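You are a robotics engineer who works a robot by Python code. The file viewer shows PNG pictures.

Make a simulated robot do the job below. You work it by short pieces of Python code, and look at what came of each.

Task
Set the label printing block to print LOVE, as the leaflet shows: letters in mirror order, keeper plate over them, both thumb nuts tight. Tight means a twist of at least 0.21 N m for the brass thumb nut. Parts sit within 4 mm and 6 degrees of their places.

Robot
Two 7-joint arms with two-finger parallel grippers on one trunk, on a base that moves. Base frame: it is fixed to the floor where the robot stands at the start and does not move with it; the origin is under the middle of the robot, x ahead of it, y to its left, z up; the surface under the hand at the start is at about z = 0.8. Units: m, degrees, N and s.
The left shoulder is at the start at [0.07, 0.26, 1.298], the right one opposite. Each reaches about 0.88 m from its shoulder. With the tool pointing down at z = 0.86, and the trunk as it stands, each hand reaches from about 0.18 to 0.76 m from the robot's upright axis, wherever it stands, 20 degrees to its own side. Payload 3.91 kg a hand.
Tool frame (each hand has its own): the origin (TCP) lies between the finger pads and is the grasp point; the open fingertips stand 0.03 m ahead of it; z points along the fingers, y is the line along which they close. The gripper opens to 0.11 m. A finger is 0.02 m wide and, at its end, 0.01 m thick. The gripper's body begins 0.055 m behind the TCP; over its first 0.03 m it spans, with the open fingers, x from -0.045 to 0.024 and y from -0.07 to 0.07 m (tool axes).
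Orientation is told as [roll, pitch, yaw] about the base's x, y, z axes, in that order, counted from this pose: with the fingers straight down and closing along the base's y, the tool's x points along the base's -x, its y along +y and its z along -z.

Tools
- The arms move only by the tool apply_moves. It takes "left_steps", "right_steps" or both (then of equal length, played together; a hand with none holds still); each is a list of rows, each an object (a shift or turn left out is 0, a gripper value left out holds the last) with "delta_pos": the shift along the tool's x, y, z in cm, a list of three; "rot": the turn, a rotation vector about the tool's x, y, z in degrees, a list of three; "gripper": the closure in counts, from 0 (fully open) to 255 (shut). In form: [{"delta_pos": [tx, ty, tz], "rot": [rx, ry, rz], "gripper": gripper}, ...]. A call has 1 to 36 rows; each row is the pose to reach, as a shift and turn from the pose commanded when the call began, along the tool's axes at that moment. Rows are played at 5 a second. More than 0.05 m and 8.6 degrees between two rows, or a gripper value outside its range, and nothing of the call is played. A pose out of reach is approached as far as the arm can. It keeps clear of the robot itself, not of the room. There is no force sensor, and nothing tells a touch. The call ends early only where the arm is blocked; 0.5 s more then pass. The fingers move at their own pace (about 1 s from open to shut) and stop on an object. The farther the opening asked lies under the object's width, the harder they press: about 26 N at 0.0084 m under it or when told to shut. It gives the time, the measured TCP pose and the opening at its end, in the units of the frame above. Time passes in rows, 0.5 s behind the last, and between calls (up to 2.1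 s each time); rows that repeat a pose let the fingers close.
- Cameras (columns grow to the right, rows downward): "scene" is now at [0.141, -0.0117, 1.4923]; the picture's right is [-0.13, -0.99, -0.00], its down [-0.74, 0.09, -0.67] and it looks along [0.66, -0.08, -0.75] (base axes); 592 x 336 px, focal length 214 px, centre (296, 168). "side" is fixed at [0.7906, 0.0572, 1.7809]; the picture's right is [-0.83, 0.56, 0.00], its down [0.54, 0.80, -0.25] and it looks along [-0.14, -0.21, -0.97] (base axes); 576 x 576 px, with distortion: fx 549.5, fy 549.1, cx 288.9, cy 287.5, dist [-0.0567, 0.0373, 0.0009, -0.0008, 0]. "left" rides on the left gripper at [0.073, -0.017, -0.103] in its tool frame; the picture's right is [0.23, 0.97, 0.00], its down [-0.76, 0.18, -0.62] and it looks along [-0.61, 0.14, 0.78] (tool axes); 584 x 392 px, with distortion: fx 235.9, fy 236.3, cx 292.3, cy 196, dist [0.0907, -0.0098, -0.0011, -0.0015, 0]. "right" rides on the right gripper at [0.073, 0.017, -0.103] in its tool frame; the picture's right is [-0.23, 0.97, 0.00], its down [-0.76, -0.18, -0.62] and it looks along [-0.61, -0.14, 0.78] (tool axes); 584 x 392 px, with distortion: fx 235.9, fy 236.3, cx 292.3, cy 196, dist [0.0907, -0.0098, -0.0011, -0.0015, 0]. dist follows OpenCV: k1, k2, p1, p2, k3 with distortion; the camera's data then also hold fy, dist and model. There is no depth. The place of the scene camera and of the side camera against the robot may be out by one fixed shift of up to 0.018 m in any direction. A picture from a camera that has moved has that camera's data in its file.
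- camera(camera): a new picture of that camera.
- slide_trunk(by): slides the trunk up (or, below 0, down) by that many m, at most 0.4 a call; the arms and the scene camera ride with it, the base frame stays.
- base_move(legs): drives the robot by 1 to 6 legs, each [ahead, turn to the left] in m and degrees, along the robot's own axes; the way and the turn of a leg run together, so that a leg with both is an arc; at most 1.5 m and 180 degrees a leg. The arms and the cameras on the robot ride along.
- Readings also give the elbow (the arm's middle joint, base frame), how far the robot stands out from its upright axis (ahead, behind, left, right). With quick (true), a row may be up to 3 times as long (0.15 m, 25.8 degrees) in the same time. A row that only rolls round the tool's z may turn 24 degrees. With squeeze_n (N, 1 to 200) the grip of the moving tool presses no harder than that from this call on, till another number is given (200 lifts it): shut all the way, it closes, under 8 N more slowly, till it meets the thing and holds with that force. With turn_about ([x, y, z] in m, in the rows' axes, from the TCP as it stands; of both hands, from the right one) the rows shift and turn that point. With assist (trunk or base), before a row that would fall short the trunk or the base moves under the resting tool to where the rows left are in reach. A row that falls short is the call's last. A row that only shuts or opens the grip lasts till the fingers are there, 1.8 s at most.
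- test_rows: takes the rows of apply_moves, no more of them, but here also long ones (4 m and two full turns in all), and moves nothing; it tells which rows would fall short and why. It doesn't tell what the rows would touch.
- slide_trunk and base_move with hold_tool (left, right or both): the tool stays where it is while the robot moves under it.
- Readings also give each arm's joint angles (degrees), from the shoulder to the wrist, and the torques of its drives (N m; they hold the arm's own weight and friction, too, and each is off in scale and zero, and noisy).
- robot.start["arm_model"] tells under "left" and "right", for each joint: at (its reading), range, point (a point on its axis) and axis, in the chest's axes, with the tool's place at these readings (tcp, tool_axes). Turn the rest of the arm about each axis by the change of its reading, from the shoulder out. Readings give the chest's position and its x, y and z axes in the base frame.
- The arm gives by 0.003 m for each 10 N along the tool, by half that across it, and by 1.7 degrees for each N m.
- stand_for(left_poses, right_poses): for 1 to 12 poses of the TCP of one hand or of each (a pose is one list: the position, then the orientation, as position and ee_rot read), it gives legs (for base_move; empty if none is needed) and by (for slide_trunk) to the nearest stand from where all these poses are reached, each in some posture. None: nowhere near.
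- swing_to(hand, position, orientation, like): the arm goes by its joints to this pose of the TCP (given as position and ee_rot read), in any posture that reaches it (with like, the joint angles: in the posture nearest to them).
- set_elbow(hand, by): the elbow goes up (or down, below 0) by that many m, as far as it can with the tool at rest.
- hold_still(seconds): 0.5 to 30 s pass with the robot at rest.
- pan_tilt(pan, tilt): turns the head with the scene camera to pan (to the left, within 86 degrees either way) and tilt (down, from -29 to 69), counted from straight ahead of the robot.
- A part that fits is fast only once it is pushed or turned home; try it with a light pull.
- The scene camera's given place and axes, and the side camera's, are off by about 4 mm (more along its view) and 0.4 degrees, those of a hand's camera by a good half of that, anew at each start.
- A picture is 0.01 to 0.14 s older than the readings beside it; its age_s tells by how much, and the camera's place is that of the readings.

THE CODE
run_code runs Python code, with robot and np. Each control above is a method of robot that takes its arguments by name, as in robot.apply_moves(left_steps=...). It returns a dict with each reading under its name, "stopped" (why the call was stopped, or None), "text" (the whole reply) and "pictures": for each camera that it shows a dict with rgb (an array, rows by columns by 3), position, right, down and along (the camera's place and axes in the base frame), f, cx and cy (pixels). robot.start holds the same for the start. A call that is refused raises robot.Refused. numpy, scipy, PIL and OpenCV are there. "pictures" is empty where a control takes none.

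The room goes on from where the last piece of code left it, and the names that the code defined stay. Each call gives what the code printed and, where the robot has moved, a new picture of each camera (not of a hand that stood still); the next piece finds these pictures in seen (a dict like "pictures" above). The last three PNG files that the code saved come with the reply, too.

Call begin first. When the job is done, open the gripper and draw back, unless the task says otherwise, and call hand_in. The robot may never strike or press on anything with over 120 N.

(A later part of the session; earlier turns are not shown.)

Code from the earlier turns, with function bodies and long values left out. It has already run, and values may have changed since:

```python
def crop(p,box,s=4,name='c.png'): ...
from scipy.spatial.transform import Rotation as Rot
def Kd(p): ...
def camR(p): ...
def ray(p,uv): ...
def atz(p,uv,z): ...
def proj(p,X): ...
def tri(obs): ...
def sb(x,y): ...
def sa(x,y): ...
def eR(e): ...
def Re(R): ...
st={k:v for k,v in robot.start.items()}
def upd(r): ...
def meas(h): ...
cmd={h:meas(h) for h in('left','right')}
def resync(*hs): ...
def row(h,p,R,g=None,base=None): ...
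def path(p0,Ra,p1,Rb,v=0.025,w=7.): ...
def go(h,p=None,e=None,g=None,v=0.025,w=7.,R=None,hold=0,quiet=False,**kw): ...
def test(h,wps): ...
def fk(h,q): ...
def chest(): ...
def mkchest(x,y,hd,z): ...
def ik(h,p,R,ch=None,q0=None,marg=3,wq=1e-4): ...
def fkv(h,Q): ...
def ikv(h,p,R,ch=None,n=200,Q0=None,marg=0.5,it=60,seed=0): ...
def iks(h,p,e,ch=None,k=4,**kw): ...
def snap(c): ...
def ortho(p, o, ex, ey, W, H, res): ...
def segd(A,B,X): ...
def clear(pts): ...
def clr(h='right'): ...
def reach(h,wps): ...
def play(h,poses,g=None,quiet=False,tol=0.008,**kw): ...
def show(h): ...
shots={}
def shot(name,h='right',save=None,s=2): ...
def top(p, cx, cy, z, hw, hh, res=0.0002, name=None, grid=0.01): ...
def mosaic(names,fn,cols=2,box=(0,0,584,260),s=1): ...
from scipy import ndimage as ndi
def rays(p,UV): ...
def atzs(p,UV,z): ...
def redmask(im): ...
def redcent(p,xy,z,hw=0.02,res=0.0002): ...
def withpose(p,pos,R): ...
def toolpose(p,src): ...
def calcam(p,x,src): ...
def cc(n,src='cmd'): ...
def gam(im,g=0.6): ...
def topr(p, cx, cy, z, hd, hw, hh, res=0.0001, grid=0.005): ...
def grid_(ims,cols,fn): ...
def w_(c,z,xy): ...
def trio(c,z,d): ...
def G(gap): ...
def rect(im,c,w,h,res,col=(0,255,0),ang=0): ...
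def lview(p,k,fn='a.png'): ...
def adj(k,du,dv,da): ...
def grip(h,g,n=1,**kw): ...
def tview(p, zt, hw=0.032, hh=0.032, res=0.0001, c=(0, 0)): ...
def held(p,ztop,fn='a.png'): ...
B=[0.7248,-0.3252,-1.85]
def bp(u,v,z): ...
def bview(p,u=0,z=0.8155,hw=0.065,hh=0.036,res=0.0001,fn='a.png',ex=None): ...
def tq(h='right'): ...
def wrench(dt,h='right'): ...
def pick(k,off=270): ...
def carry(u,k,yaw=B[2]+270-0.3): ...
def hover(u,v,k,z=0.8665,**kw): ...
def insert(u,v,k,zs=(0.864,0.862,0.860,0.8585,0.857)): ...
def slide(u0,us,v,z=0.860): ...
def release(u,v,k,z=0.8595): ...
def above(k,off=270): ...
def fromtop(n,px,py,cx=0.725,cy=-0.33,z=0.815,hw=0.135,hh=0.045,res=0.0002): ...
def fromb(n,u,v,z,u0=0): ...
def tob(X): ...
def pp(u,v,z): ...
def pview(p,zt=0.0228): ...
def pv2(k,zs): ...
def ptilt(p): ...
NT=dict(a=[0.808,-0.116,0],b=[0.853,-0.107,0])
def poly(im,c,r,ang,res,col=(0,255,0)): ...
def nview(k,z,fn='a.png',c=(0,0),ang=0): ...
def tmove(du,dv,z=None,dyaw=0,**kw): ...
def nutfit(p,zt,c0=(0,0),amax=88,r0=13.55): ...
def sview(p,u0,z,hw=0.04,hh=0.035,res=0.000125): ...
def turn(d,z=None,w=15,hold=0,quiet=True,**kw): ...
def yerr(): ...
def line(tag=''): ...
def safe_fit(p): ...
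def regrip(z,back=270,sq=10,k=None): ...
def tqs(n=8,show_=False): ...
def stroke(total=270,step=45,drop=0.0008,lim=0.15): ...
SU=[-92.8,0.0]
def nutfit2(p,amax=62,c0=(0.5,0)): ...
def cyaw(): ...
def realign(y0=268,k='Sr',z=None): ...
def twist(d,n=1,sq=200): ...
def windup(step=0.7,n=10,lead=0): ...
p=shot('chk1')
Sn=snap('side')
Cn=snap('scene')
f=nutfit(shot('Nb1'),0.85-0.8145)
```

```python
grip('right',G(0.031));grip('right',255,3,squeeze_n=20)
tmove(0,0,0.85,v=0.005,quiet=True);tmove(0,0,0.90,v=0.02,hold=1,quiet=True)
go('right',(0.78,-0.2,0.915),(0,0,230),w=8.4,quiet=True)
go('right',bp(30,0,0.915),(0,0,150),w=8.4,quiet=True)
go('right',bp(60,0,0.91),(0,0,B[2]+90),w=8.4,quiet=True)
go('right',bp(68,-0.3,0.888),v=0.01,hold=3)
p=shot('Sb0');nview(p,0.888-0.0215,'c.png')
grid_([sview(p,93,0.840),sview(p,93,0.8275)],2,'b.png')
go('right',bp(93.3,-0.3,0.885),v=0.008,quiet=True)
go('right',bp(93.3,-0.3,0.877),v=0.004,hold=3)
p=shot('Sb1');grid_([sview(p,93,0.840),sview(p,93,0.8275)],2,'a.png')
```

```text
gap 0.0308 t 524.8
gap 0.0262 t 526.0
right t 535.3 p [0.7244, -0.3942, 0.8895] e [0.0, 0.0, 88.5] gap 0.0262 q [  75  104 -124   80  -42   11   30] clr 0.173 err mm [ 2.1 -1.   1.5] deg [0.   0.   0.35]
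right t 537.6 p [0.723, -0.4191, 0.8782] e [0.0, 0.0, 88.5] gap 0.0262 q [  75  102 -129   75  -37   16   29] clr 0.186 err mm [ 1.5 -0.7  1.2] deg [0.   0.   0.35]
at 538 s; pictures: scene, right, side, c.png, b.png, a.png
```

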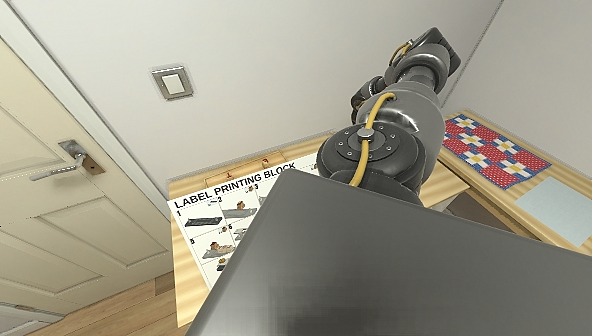

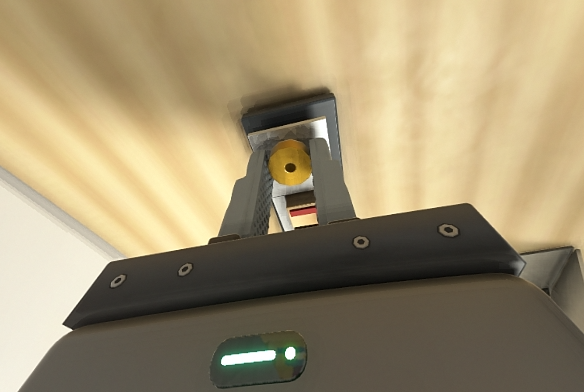

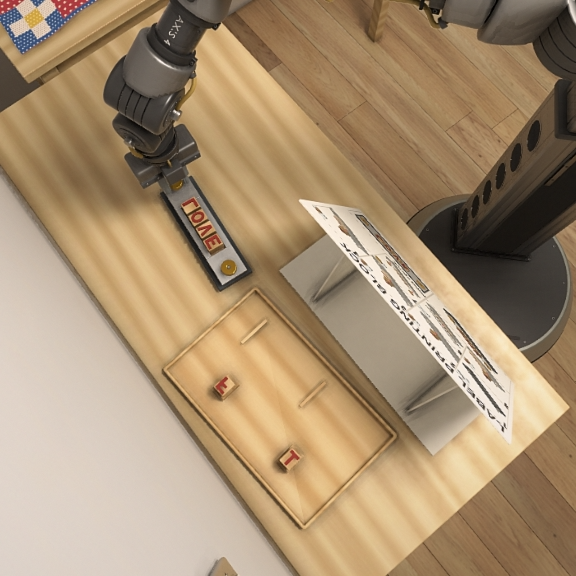

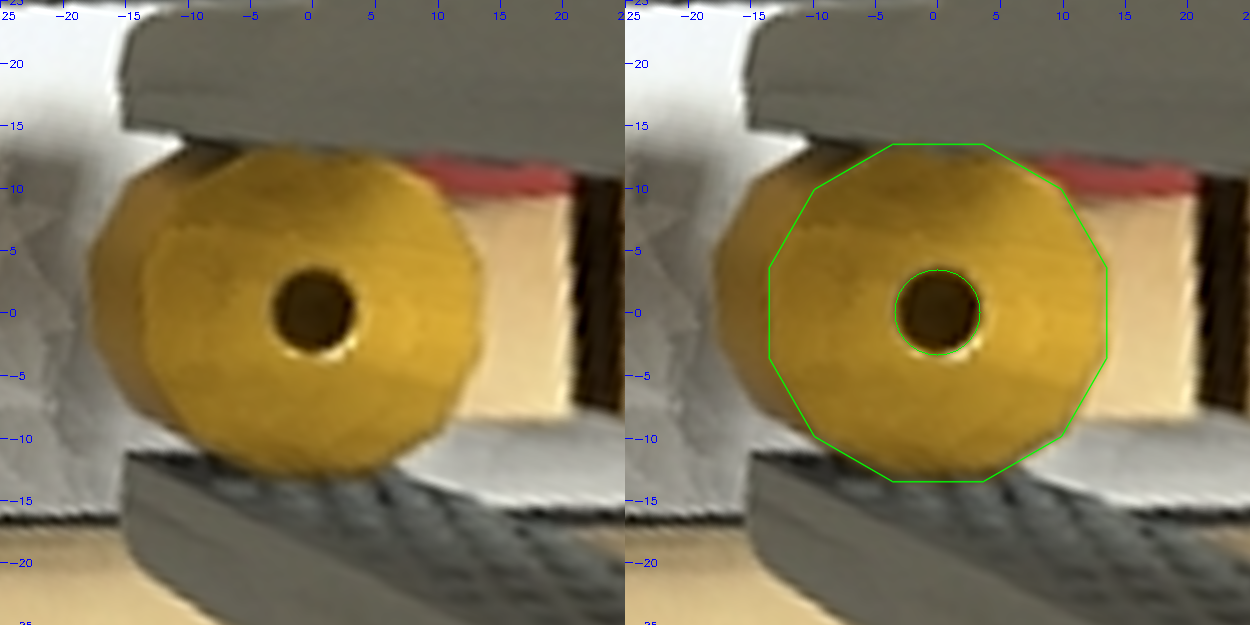

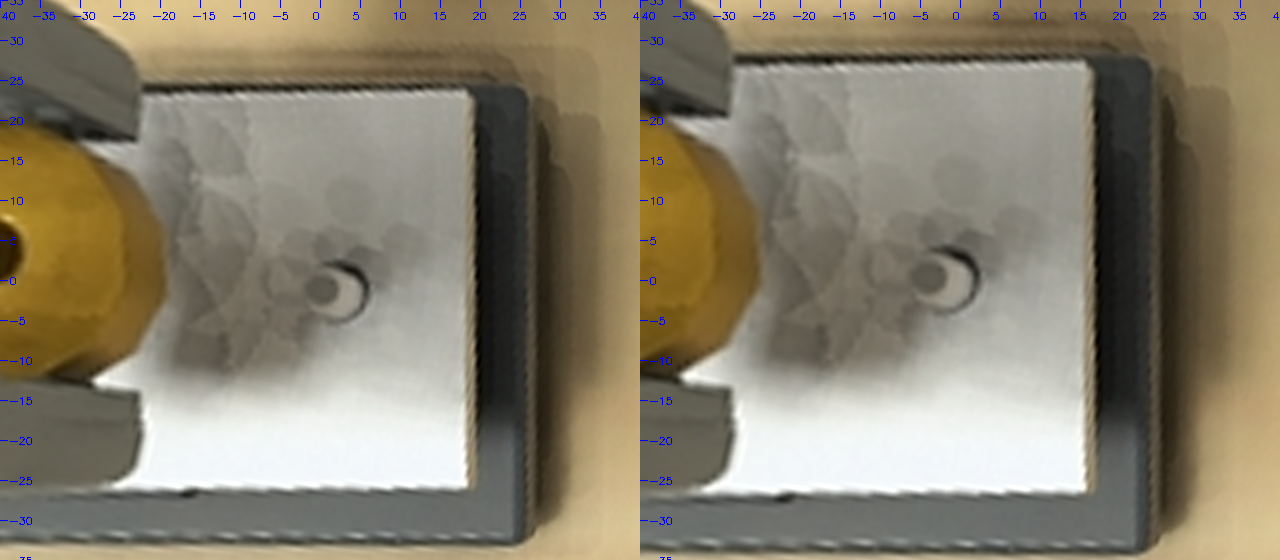

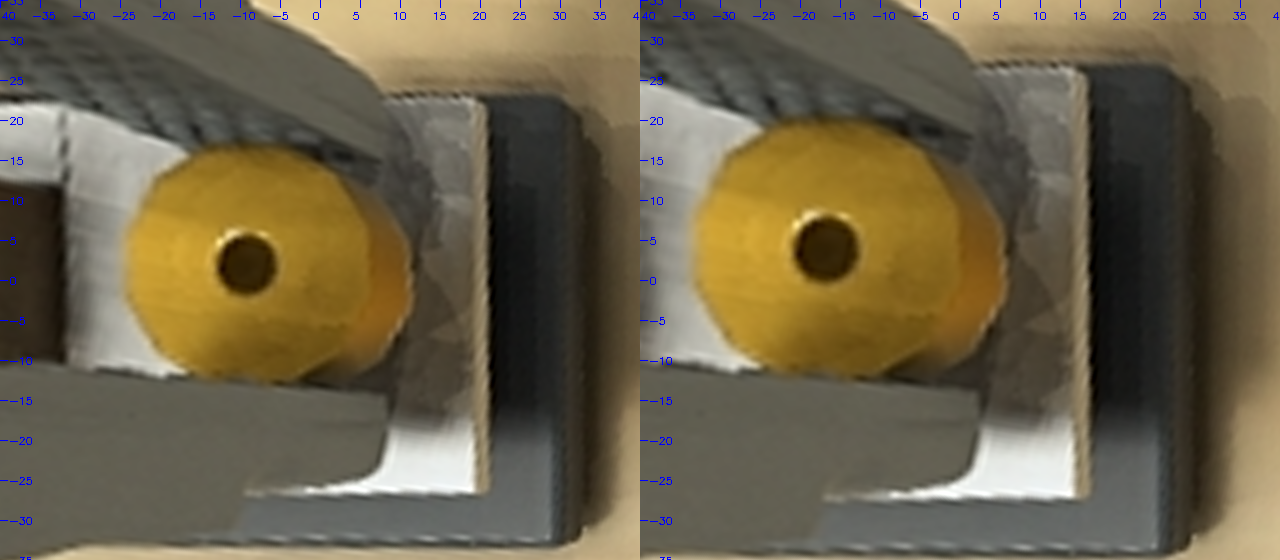

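```python
go('right',bp(93.3,-0.3,0.92),v=0.012,quiet=True)
go('right',(0.69,-0.325,0.92),(0,0,180),w=8.4,hold=3)
p=shot('row3')
grid_([gam(topr(cc(k),*B[:2],0.8265,B[2],0.12,0.04,0.00018),0.8) for k in('row2','row3')],1,'a.png')
r=test('right',[((0.63,-0.38,0.90),(0,0,90)),((0.61,-0.36,0.86),(0,0,90))])
r=test('right',[((0.80,-0.33,0.90),(0,0,90)),((0.84,-0.29,0.86),(0,0,90))])
```

```text
right t 541.7 p [0.6918, -0.3258, 0.9201] e [0.1, 0.0, 180.0] gap 0.0262 q [  61  107 -106   99  -46    1  -50] clr 0.106 err mm [ 1.8 -0.8  0.1] deg [-0.1  0.   0. ]
every row is in reach
every row is in reach
at 542 s; pictures: scene, right, side, a.png
```

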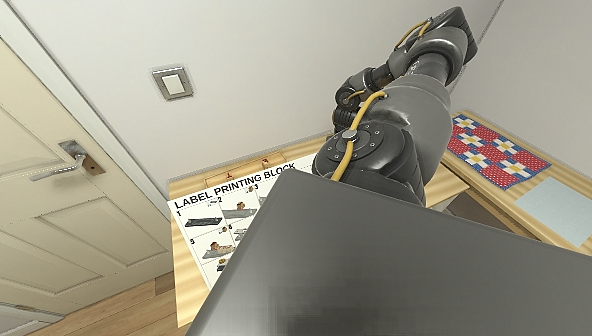

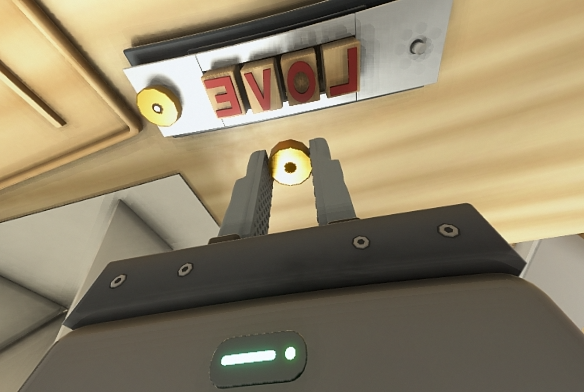

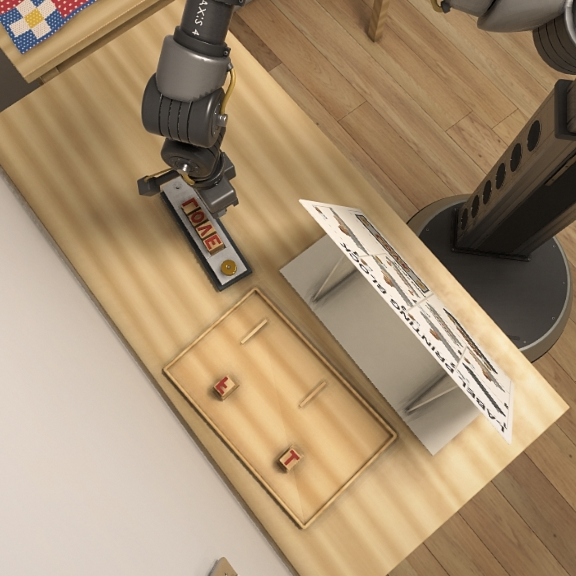

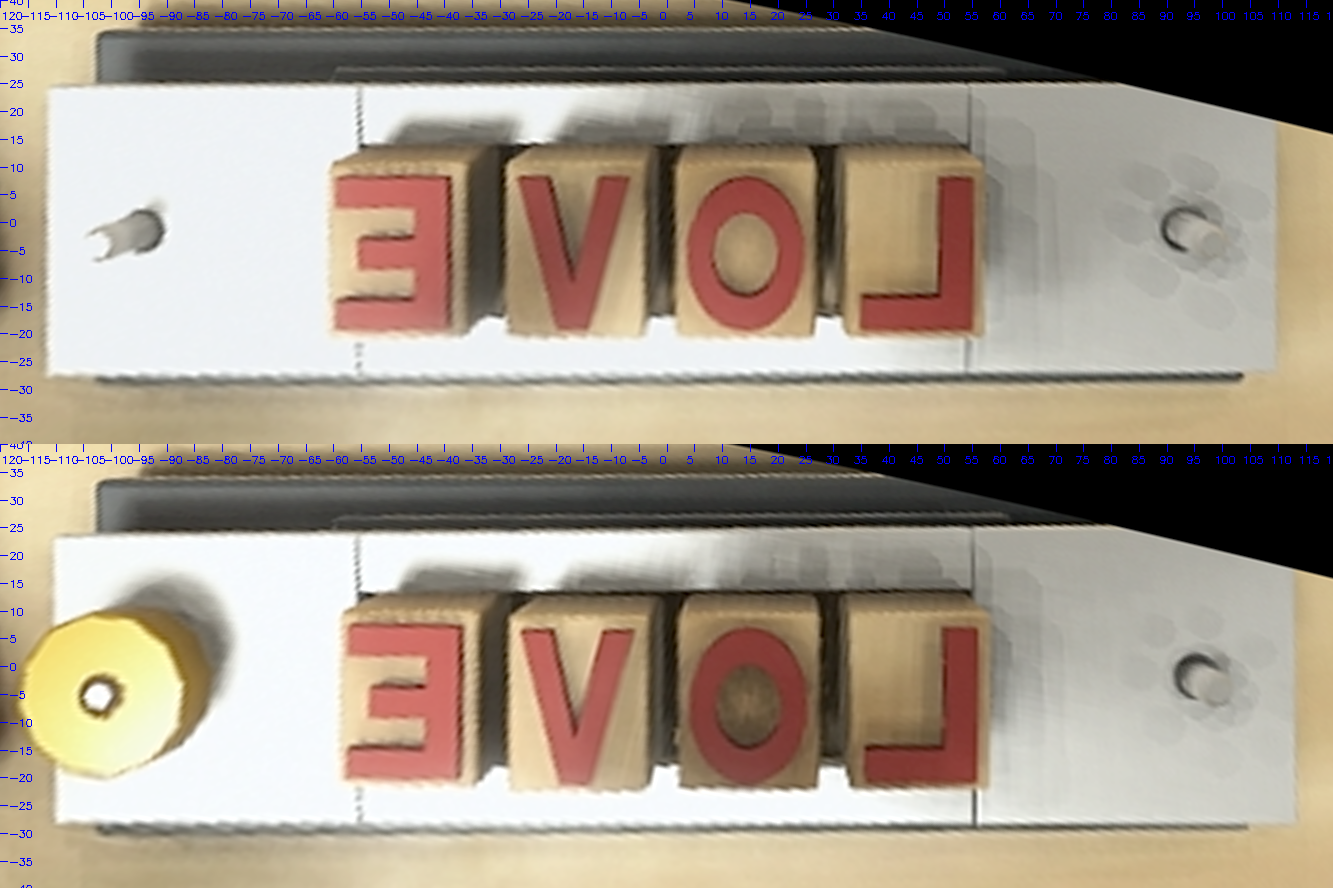

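```python
SB=[93.2,-1.5]
go('right',bp(*SB,0.915),(0,0,B[2]+90),w=8.4,quiet=True)
go('right',bp(*SB,0.885),v=0.01,quiet=True)
go('right',bp(*SB,0.876),v=0.004,hold=3)
p=shot('Sb2');grid_([sview(p,93,0.8345)],1,'b.png');t0=tqs(3)
for z in np.arange(0.8745,0.862,-0.0015):
    go('right',bp(*SB,z),hold=1,quiet=True);w=wrench(tq()-t0);print(round(z,4),st['right_position'],st['right_ee_rot'],w.round(1))
    if st['right_position'][2]-z>0.0027 and w[2]>3: break
nview('Sb3',z-0.0215)
```

```text
right t 546.6 p [0.7247, -0.4192, 0.8773] e [0.0, -0.1, 88.6] gap 0.0262 q [  78  103 -131   75  -40   14   27] clr 0.188 err mm [ 4.4 -0.9  1.3] deg [ 0.1  -0.    0.45]
0.8745 [0.723, -0.4187, 0.8767] [0.0, -0.1, 88.6] [-1.7  1.   3.4]
0.873 [0.7238, -0.4202, 0.8754] [0.0, -0.1, 88.6] [-1.3  0.2  4.4]
0.8715 [0.7228, -0.4201, 0.8732] [0.0, -0.1, 88.6] [-2.5  1.5  7.3]
0.87 [0.7221, -0.4206, 0.8728] [0.0, -0.1, 88.6] [-2.2  1.4  4.5]
at 550 s; pictures: scene, right, side, b.png, a.png
```

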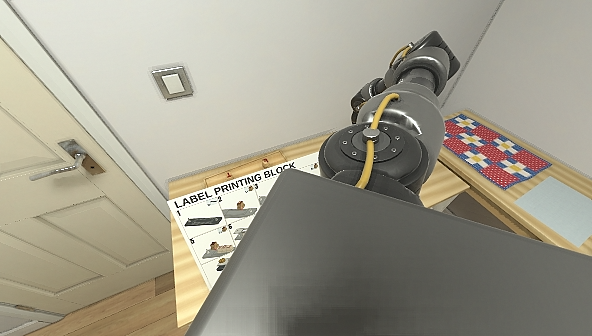

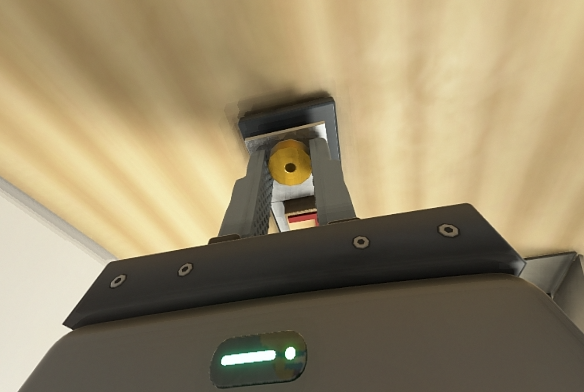

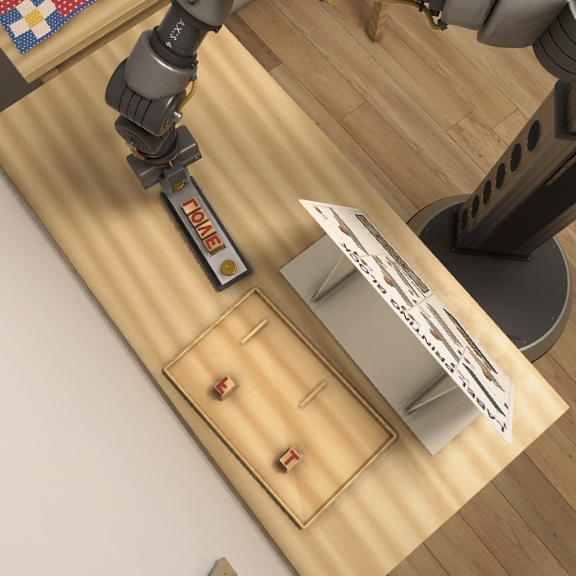

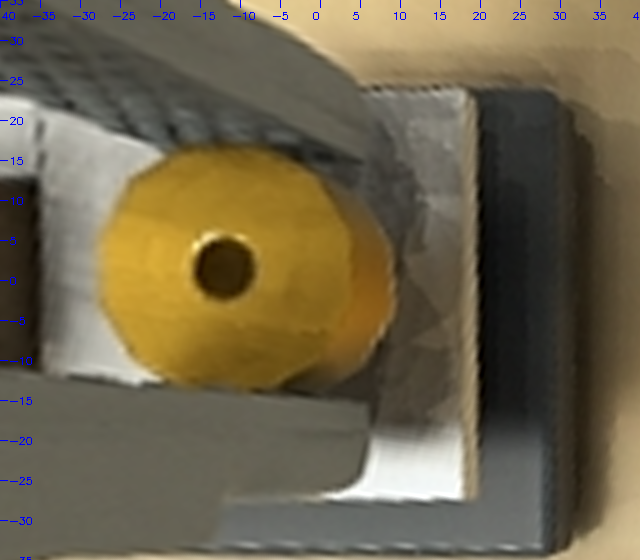

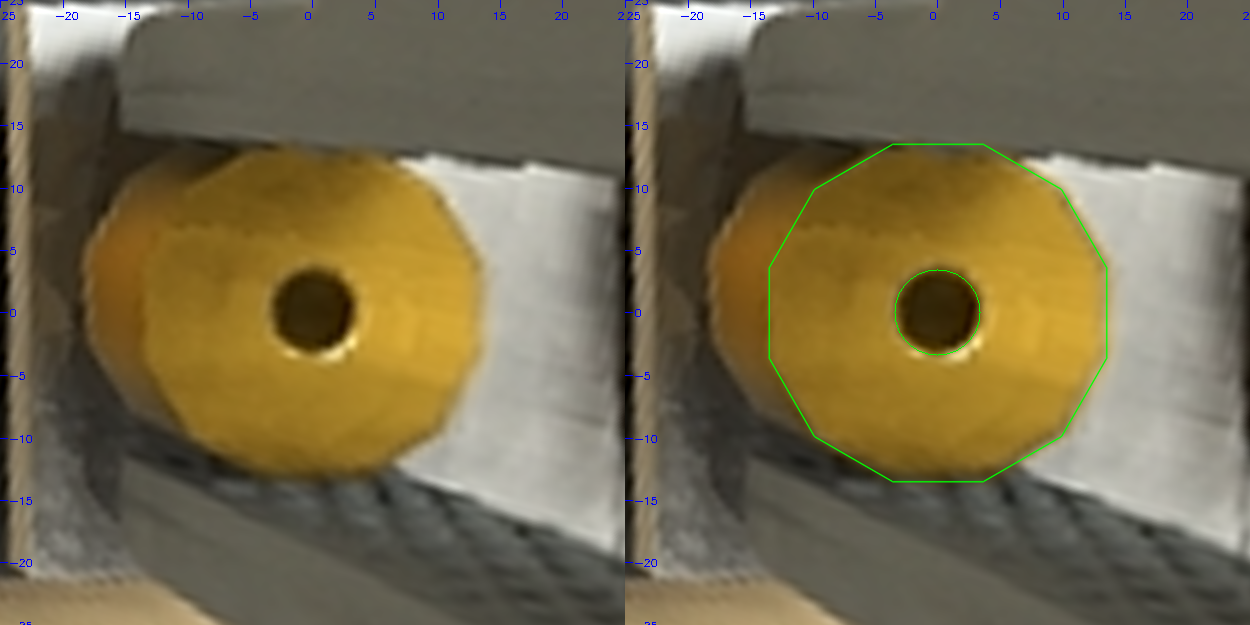

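```python
t0=tqs(4)
for z in (0.8685,0.867,0.8655,0.864):
    go('right',bp(*SB,z),hold=1,quiet=True);w=wrench(tqs(3)-t0);print(round(z,4),st['right_position'],st['right_ee_rot'],w.round(1))
    if st['right_position'][2]-z>0.0035 and w[2]>3: break
nview('Sb3',z-0.0215)
```

```text
0.8685 [0.7243, -0.419, 0.8716] [0.0, -0.1, 88.6] [-0.9 -0.6  1.5]
0.867 [0.7225, -0.4187, 0.8691] [0.0, -0.1, 88.6] [-0.5 -0.8 -1.1]
0.8655 [0.7224, -0.4185, 0.8688] [-0.1, 0.1, 88.0] [ 0.7 -0.   4. ]
0.864 [0.7219, -0.4191, 0.8686] [-0.2, 0.0, 87.9] [0.5 1.1 9.2]
at 558 s; pictures: scene, right, side, a.png
```

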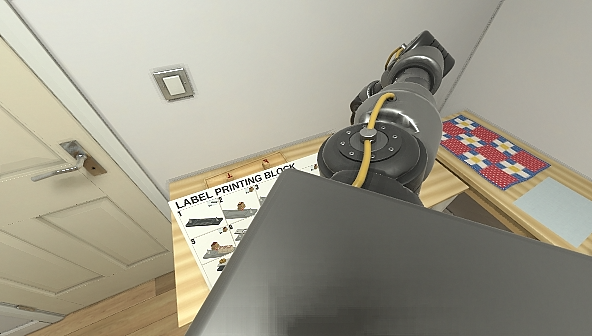

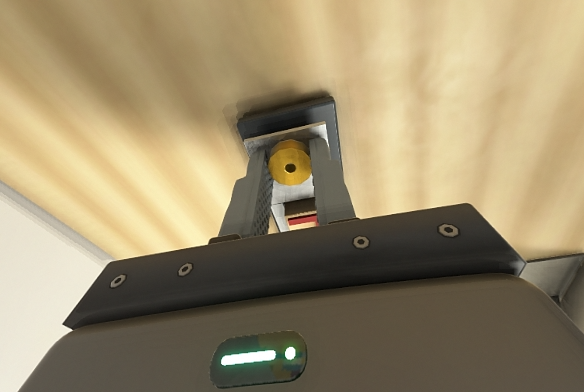

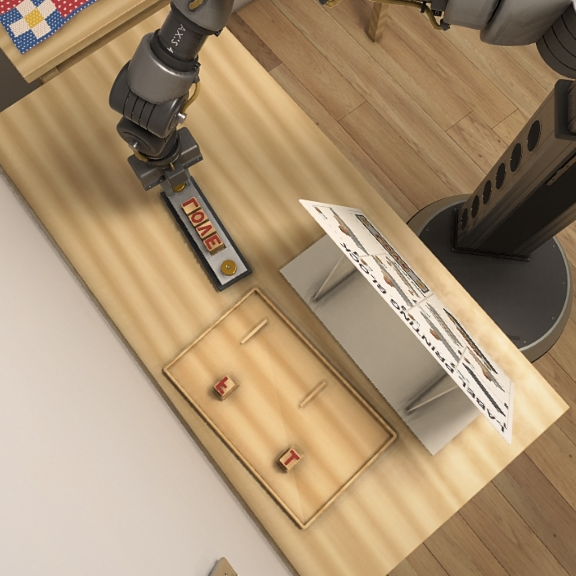

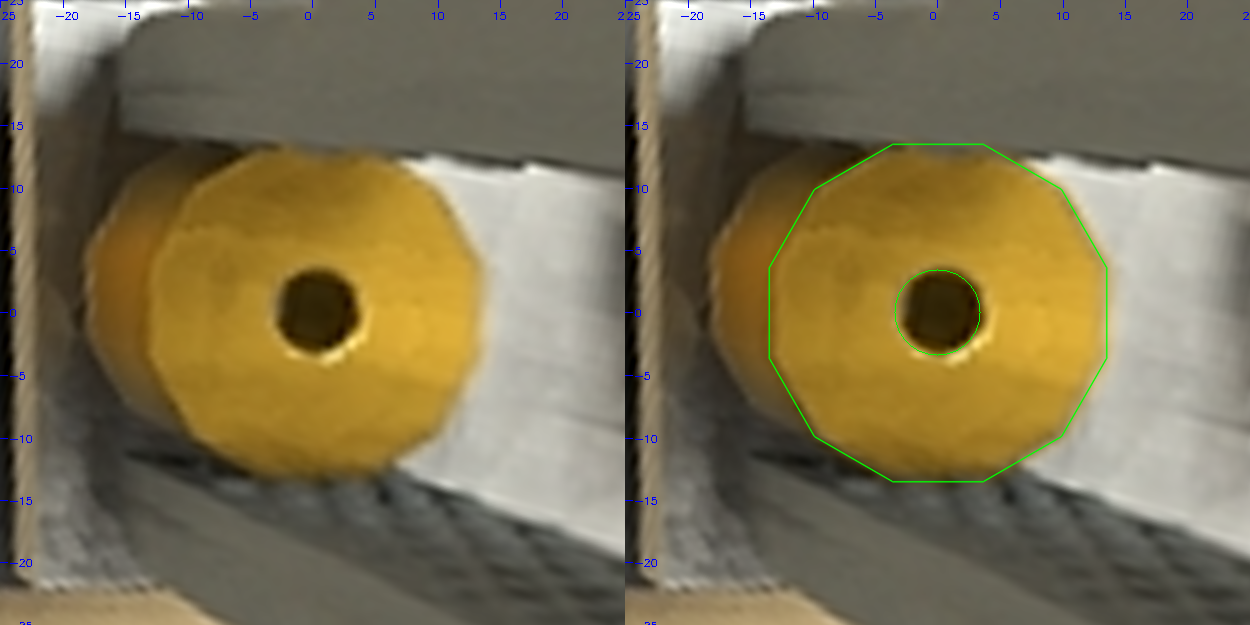

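```python
go('right',bp(*SB,0.8668),hold=1,quiet=True)
grip('right',G(0.035),2,squeeze_n=200);nview('Sb4',0.8668-0.0215,'b.png')
go('right',bp(*SB,0.905),v=0.01,quiet=True)
go('right',bp(0,0,0.905),(0,0,50),w=8.4,quiet=True)
go('right',bp(*SU,0.90),(0,0,-10.5),w=8.4)
go('right',bp(*SU,0.875),v=0.008,hold=2)
p=shot('Sa10');nview(p,0.838);print(nutfit(p,0.875-0.838))
```

```text
gap 0.0352 t 558.8
right t 563.7 p [0.7303, -0.2344, 0.9005] e [-0.4, -0.2, -10.4] gap 0.0352 q [  88   96 -123   97  -55   -4  149] clr 0.078 err mm [ 2.5 -2.   0.5] deg [-0.43 -0.12  0.1 ]
right t 565.2 p [0.7286, -0.2331, 0.8761] e [-0.3, -0.2, -10.3] gap 0.0352 q [  85   93 -127   94  -48   -3  149] clr 0.077 err mm [ 0.8 -0.7  1.1] deg [-0.33 -0.14  0.2 ]
(array([ 0.6 , -0.17,  0.22]), np.float64(0.19))
at 565 s; pictures: scene, right, side, b.png, a.png
```

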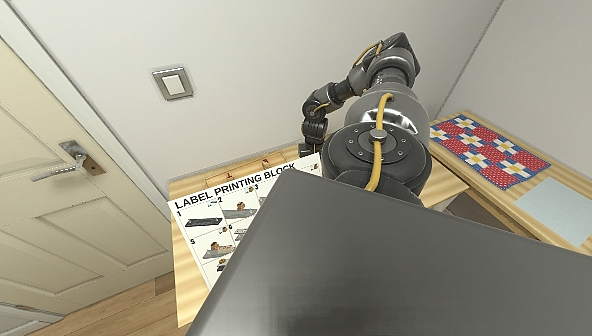

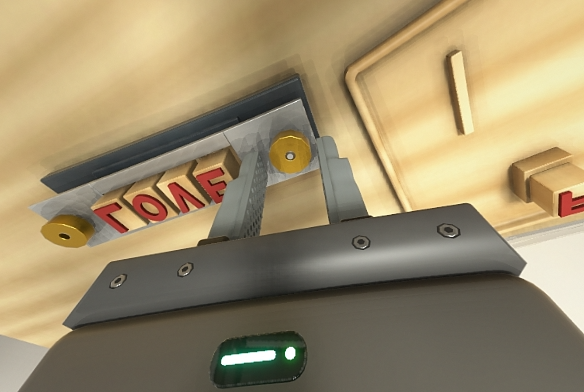

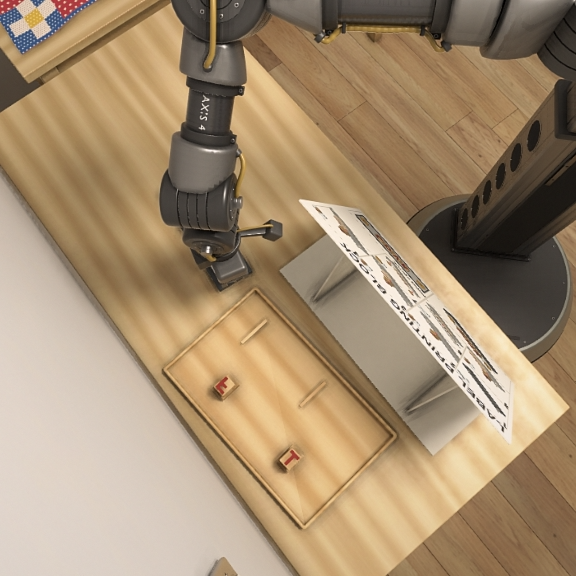

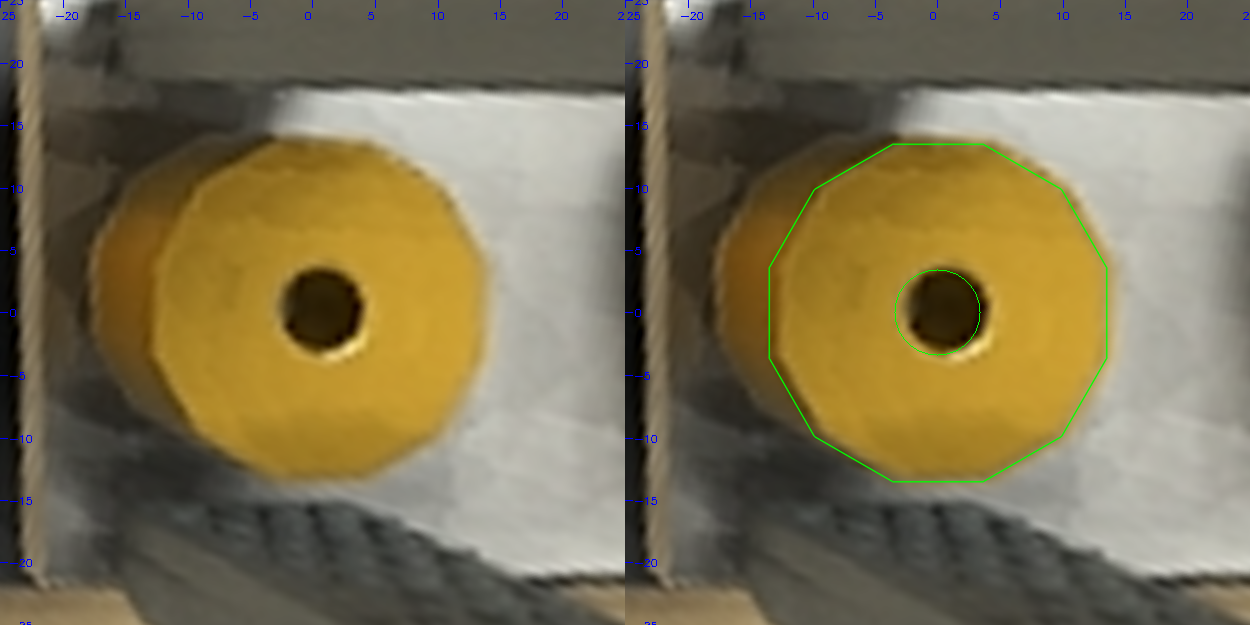

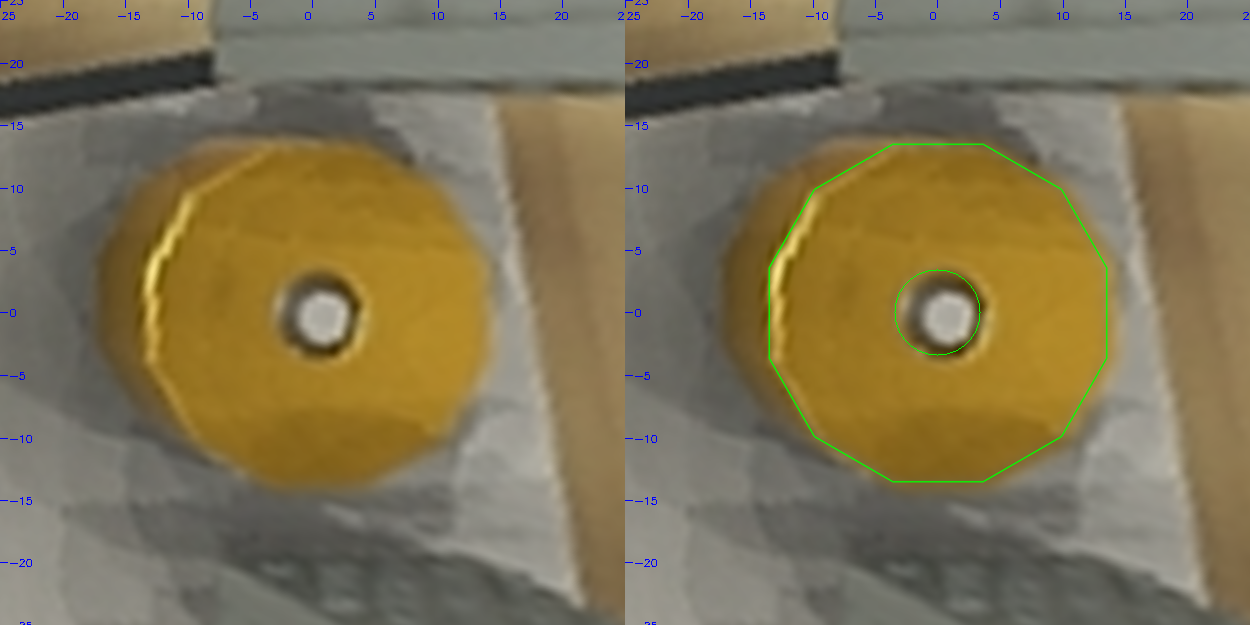

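```python
go('right',bp(*SU,0.860),v=0.005,hold=3);shot('u0');print(safe_fit(shots['u0']))
grip('right',G(0.0305));grip('right',255,3,squeeze_n=200)
tot=0
for d in (1,1,1,1,2,2,4,4,4,10):
    p,R=cmd['right'];R2=Rot.from_euler('z',d,degrees=True).as_matrix()@R
    upd(robot.apply_moves(right_steps=[row('right',p,R2)]));cmd['right']=(p,R2);tot+=d
    print(tot,tq()[6],round(yerr(),2),st['right_finger_gap'],nutfit2(shot('St')))
```

```text
right t 566.5 p [0.7281, -0.2334, 0.8619] e [-0.3, -0.1, -10.3] gap 0.0352 q [  83   91 -129   93  -44   -2  150] clr 0.076 err mm [ 0.3 -1.   1.9] deg [-0.31 -0.04  0.2 ]
(array([1.04, 0.01, 0.09]), np.float64(0.25))
gap 0.0302 t 567.1
gap 0.0273 t 568.0
1 -0.21 0.3 0.0273 (array([ 0.96, -0.09,  0.36]), np.float64(0.19))
2 -0.11 0.3 0.0273 (array([ 1.02, -0.1 ,  0.4 ]), np.float64(0.19))
3 -0.2 -0.1 0.0273 (array([ 1.05, -0.11,  0.27]), np.float64(0.19))
4 -0.23 -0.6 0.0273 (array([ 1.06, -0.06, -0.06]), np.float64(0.19))
6 -0.25 -0.1 0.0273 (array([ 0.72, -0.04, -1.21]), np.float64(0.19))
8 -0.12 -0.4 0.0273 (array([ 0.71, -0.05, -1.99]), np.float64(0.19))
12 -0.1 0.1 0.027 (array([ 0.79,  0.03, -6.39]), np.float64(0.2))
16 -0.19 0.0 0.0266 (array([  0.17,   0.13, -11.39]), np.float64(0.21))
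20 -0.08 -0.1 0.0262 (array([  0.25,   0.12, -14.21]), np.float64(0.2))
30 -0.2 -0.2 0.0252 (array([-0.71,  0.03,  7.21]), np.float64(0.18))
at 574 s; pictures: scene, right, side
```

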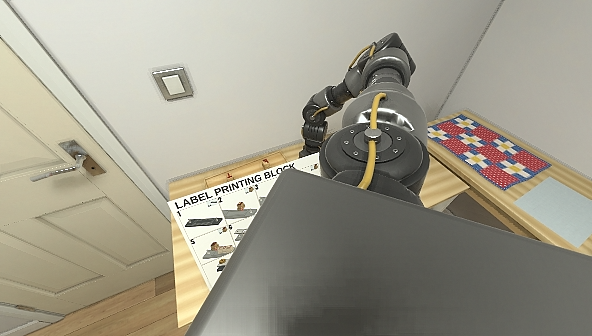

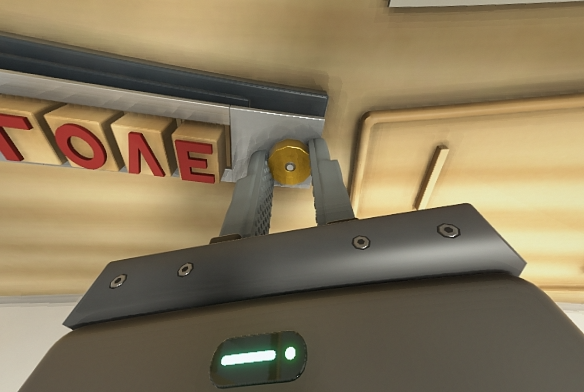

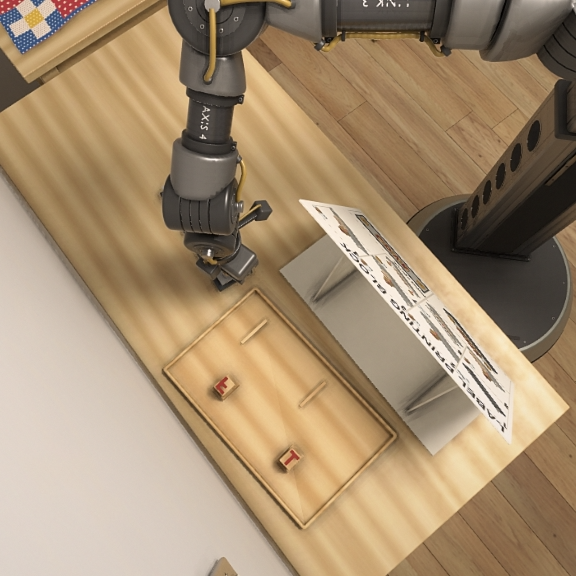

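```python
def creep(ds,verbose=True):
    upd(robot.apply_moves(right_steps=[{'gripper':G(0.0305)}]));upd(robot.apply_moves(right_steps=[{'gripper':255}]*3,squeeze_n=200))
    tot=0;out=[]
    for d in ds:
        p,R=cmd['right'];R2=Rot.from_euler('z',d,degrees=True).as_matrix()@R
        upd(robot.apply_moves(right_steps=[row('right',p,R2)]));cmd['right']=(p,R2);tot+=d
        v=float(tq()[6]);f=nutfit2(shot('St'));a=float(f[0][2]) if f else 99;out.append((tot,v,a))
        if abs(a)>5: break
    print(out,st['right_finger_gap']);return out
for i in range(4):
    realign(-10);o=creep([1.5]*6+[3]*5)
    if abs(o[-1][2])<3: break
```

```text
gap 0.035 t 575.3
nut angle mod 30: 28.17 (array([ 0.46,  0.35, -0.44]), np.float64(0.21)) [0.7297, -0.2337, 0.8626]
[(1.5, -0.22, -0.46), (3.0, -0.14, -1.77), (4.5, -0.22, -2.06), (6.0, -0.15, -3.58), (7.5, -0.14, -3.99), (9.0, -0.15, -5.82)] 0.0267
gap 0.035 t 581.9
nut angle mod 30: 2.11 (array([ 0.03, -0.37,  0.36]), np.float64(0.25)) [0.7295, -0.2332, 0.8624]
[(1.5, -0.06, -0.09), (3.0, -0.12, -1.43), (4.5, -0.05, -1.87), (6.0, -0.21, -2.31), (7.5, -0.2, -3.7), (9.0, -0.16, -5.45)] 0.0268
gap 0.0347 t 588.2
nut angle mod 30: 5.30 (array([ 0.57, -0.26,  0.29]), np.float64(0.15)) [0.7291, -0.232, 0.8617]
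[(1.5, 0.04, -1.5), (3.0, 0.11, -2.2), (4.5, 0.02, -3.66), (6.0, -0.2, -3.97), (7.5, -0.25, -4.66), (9.0, -0.2, -5.42)] 0.0252
gap 0.0352 t 594.3
nut angle mod 30: 6.79 (array([-0.27, -0.06,  0.26]), np.float64(0.13)) [0.7282, -0.2329, 0.8635]
[(1.5, 0.01, -0.17), (3.0, 0.08, -1.68), (4.5, 0.2, -2.49), (6.0, -0.13, -3.79), (7.5, -0.18, -3.95), (9.0, -0.16, -4.49), (12.0, -0.3, -5.85)] 0.0255
at 600 s; pictures: scene, right, side
```

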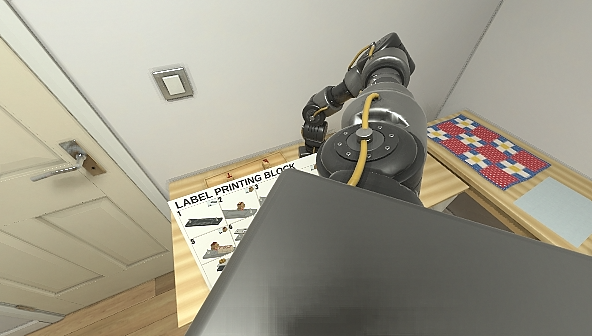

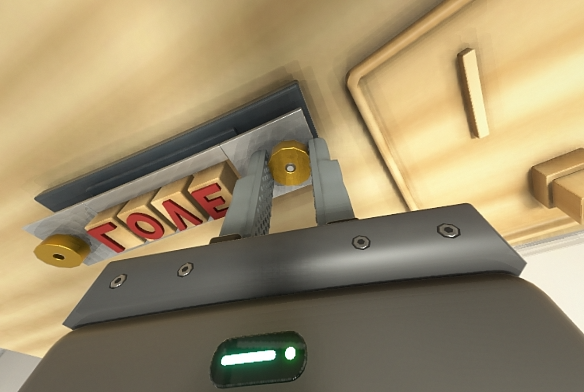

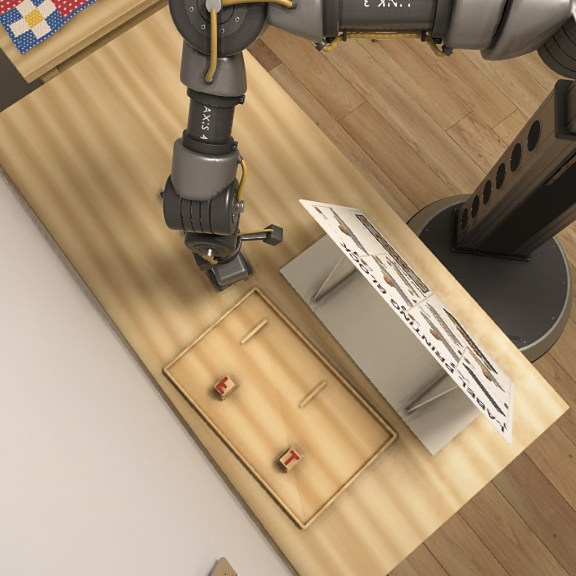

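```python
def endview(k,side=1):
    return gam(topr(cc(k),*bp(side*85,0,0)[:2],0.8275,B[2],0.04,0.045,0.00014),0.8)
realign(-10,k='u1',z=0.859)
grip('right',G(0.0305));grip('right',255,3,squeeze_n=18)
for i in range(4):
    turn(30);print(tq()[6],round(yerr(),2),st['right_finger_gap'],nutfit2(shot('St')))
grip('right',G(0.035),2);turn(-120,w=20)
realign(-10,k='u2')
grid_([endview(k) for k in('u0','u2')],2,'a.png')
```

```text
gap 0.0352 t 600.8
nut angle mod 30: 11.11 (array([ 1.47, -0.29, -0.19]), np.float64(0.17)) [0.7281, -0.2324, 0.8612]
gap 0.0302 t 602.7
gap 0.0261 t 604.0
-0.06 0.1 0.0257 (array([ 1.63, -0.05, -8.25]), np.float64(0.14))
-0.07 -0.0 0.0254 (array([ 1.61, -0.08, -8.32]), np.float64(0.1))
-0.12 0.0 0.0254 (array([ 1.59,  0.02, -8.45]), np.float64(0.09))
-0.16 0.0 0.0254 (array([ 2.07, -0.02, -6.71]), np.float64(0.44))
gap 0.0355 t 608.9
nut angle mod 30: 2.97 (array([ 1.26,  0.9 , -0.24]), np.float64(0.19)) [0.7298, -0.2351, 0.862]
at 612 s; pictures: scene, right, side, a.png
```

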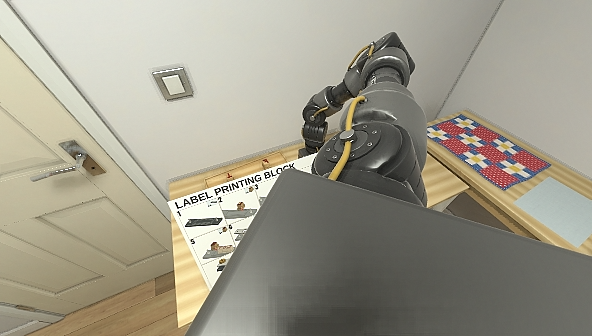

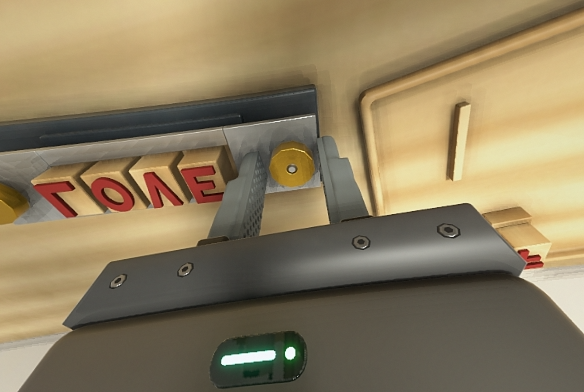

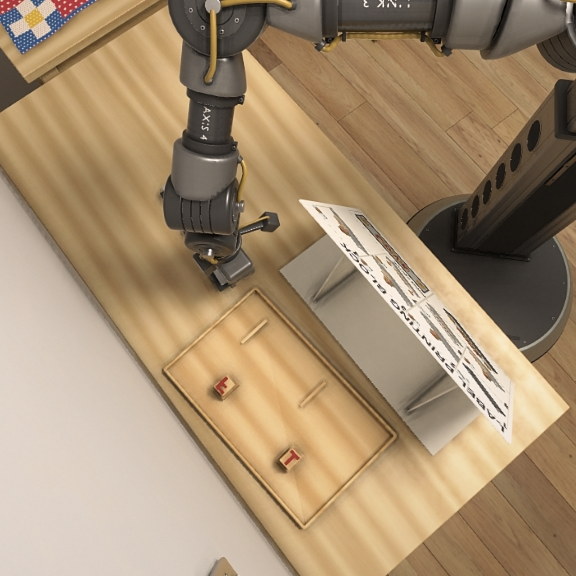

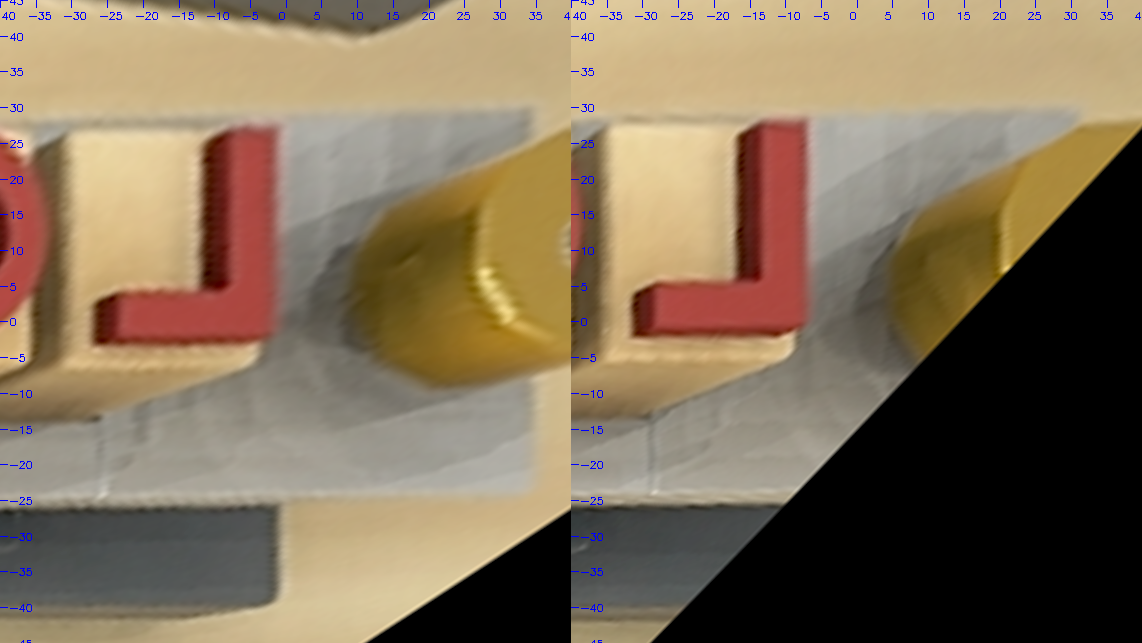

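```python
def ref(k):
    d=((-10.5-cyaw()+180)%360)-180
    if st['right_joint angles'][6]-d>170: d+=360
    if st['right_joint angles'][6]-d<-170: d-=360
    if abs(d)>150: turn(d/2,w=20);d/=2
    turn(d if abs(d)>0.01 else 0.01,w=20,hold=2,z=0.860);shot(k)
def endz(k):
    # plate's right end (u) and block's right end (u) in the plane of the level plate
    im=topr(cc(k),*bp(100,0,0)[:2],0.8275,B[2],0.03,0.045,0.0001,grid=0).astype(float);s=(im[...,0]-im[...,2])/im[...,0];out=[]
    for v0,v1,ua,ub in((-22,-16,102,128),(-36,-29,76,92)):
        pr=ndi.gaussian_filter1d(s[int(450-v1*10):int(450-v0*10)].mean(0),3);seg=pr[int((ua-70)*10):int((ub-70)*10)]
        out.append(ua+np.argmax(np.gradient(ndi.gaussian_filter1d(seg,6)))/10)
    return np.round(out,1),round(out[0]-out[1],1)
ref('u2');grid_([endview(k) for k in('u0','u2')],2,'a.png');print(endz('u0'),endz('u2'))
```

```text
code94:10: RuntimeWarning: invalid value encountered in divide
  im=topr(cc(k),*bp(100,0,0)[:2],0.8275,B[2],0.03,0.045,0.0001,grid=0).astype(float);s=(im[...,0]-im[...,2])/im[...,0];out=[]
(array([119.7,  82.9]), np.float64(36.8)) (array([119.8,  82.8]), np.float64(37.0))
at 612 s; pictures: scene, right, side, a.png
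```

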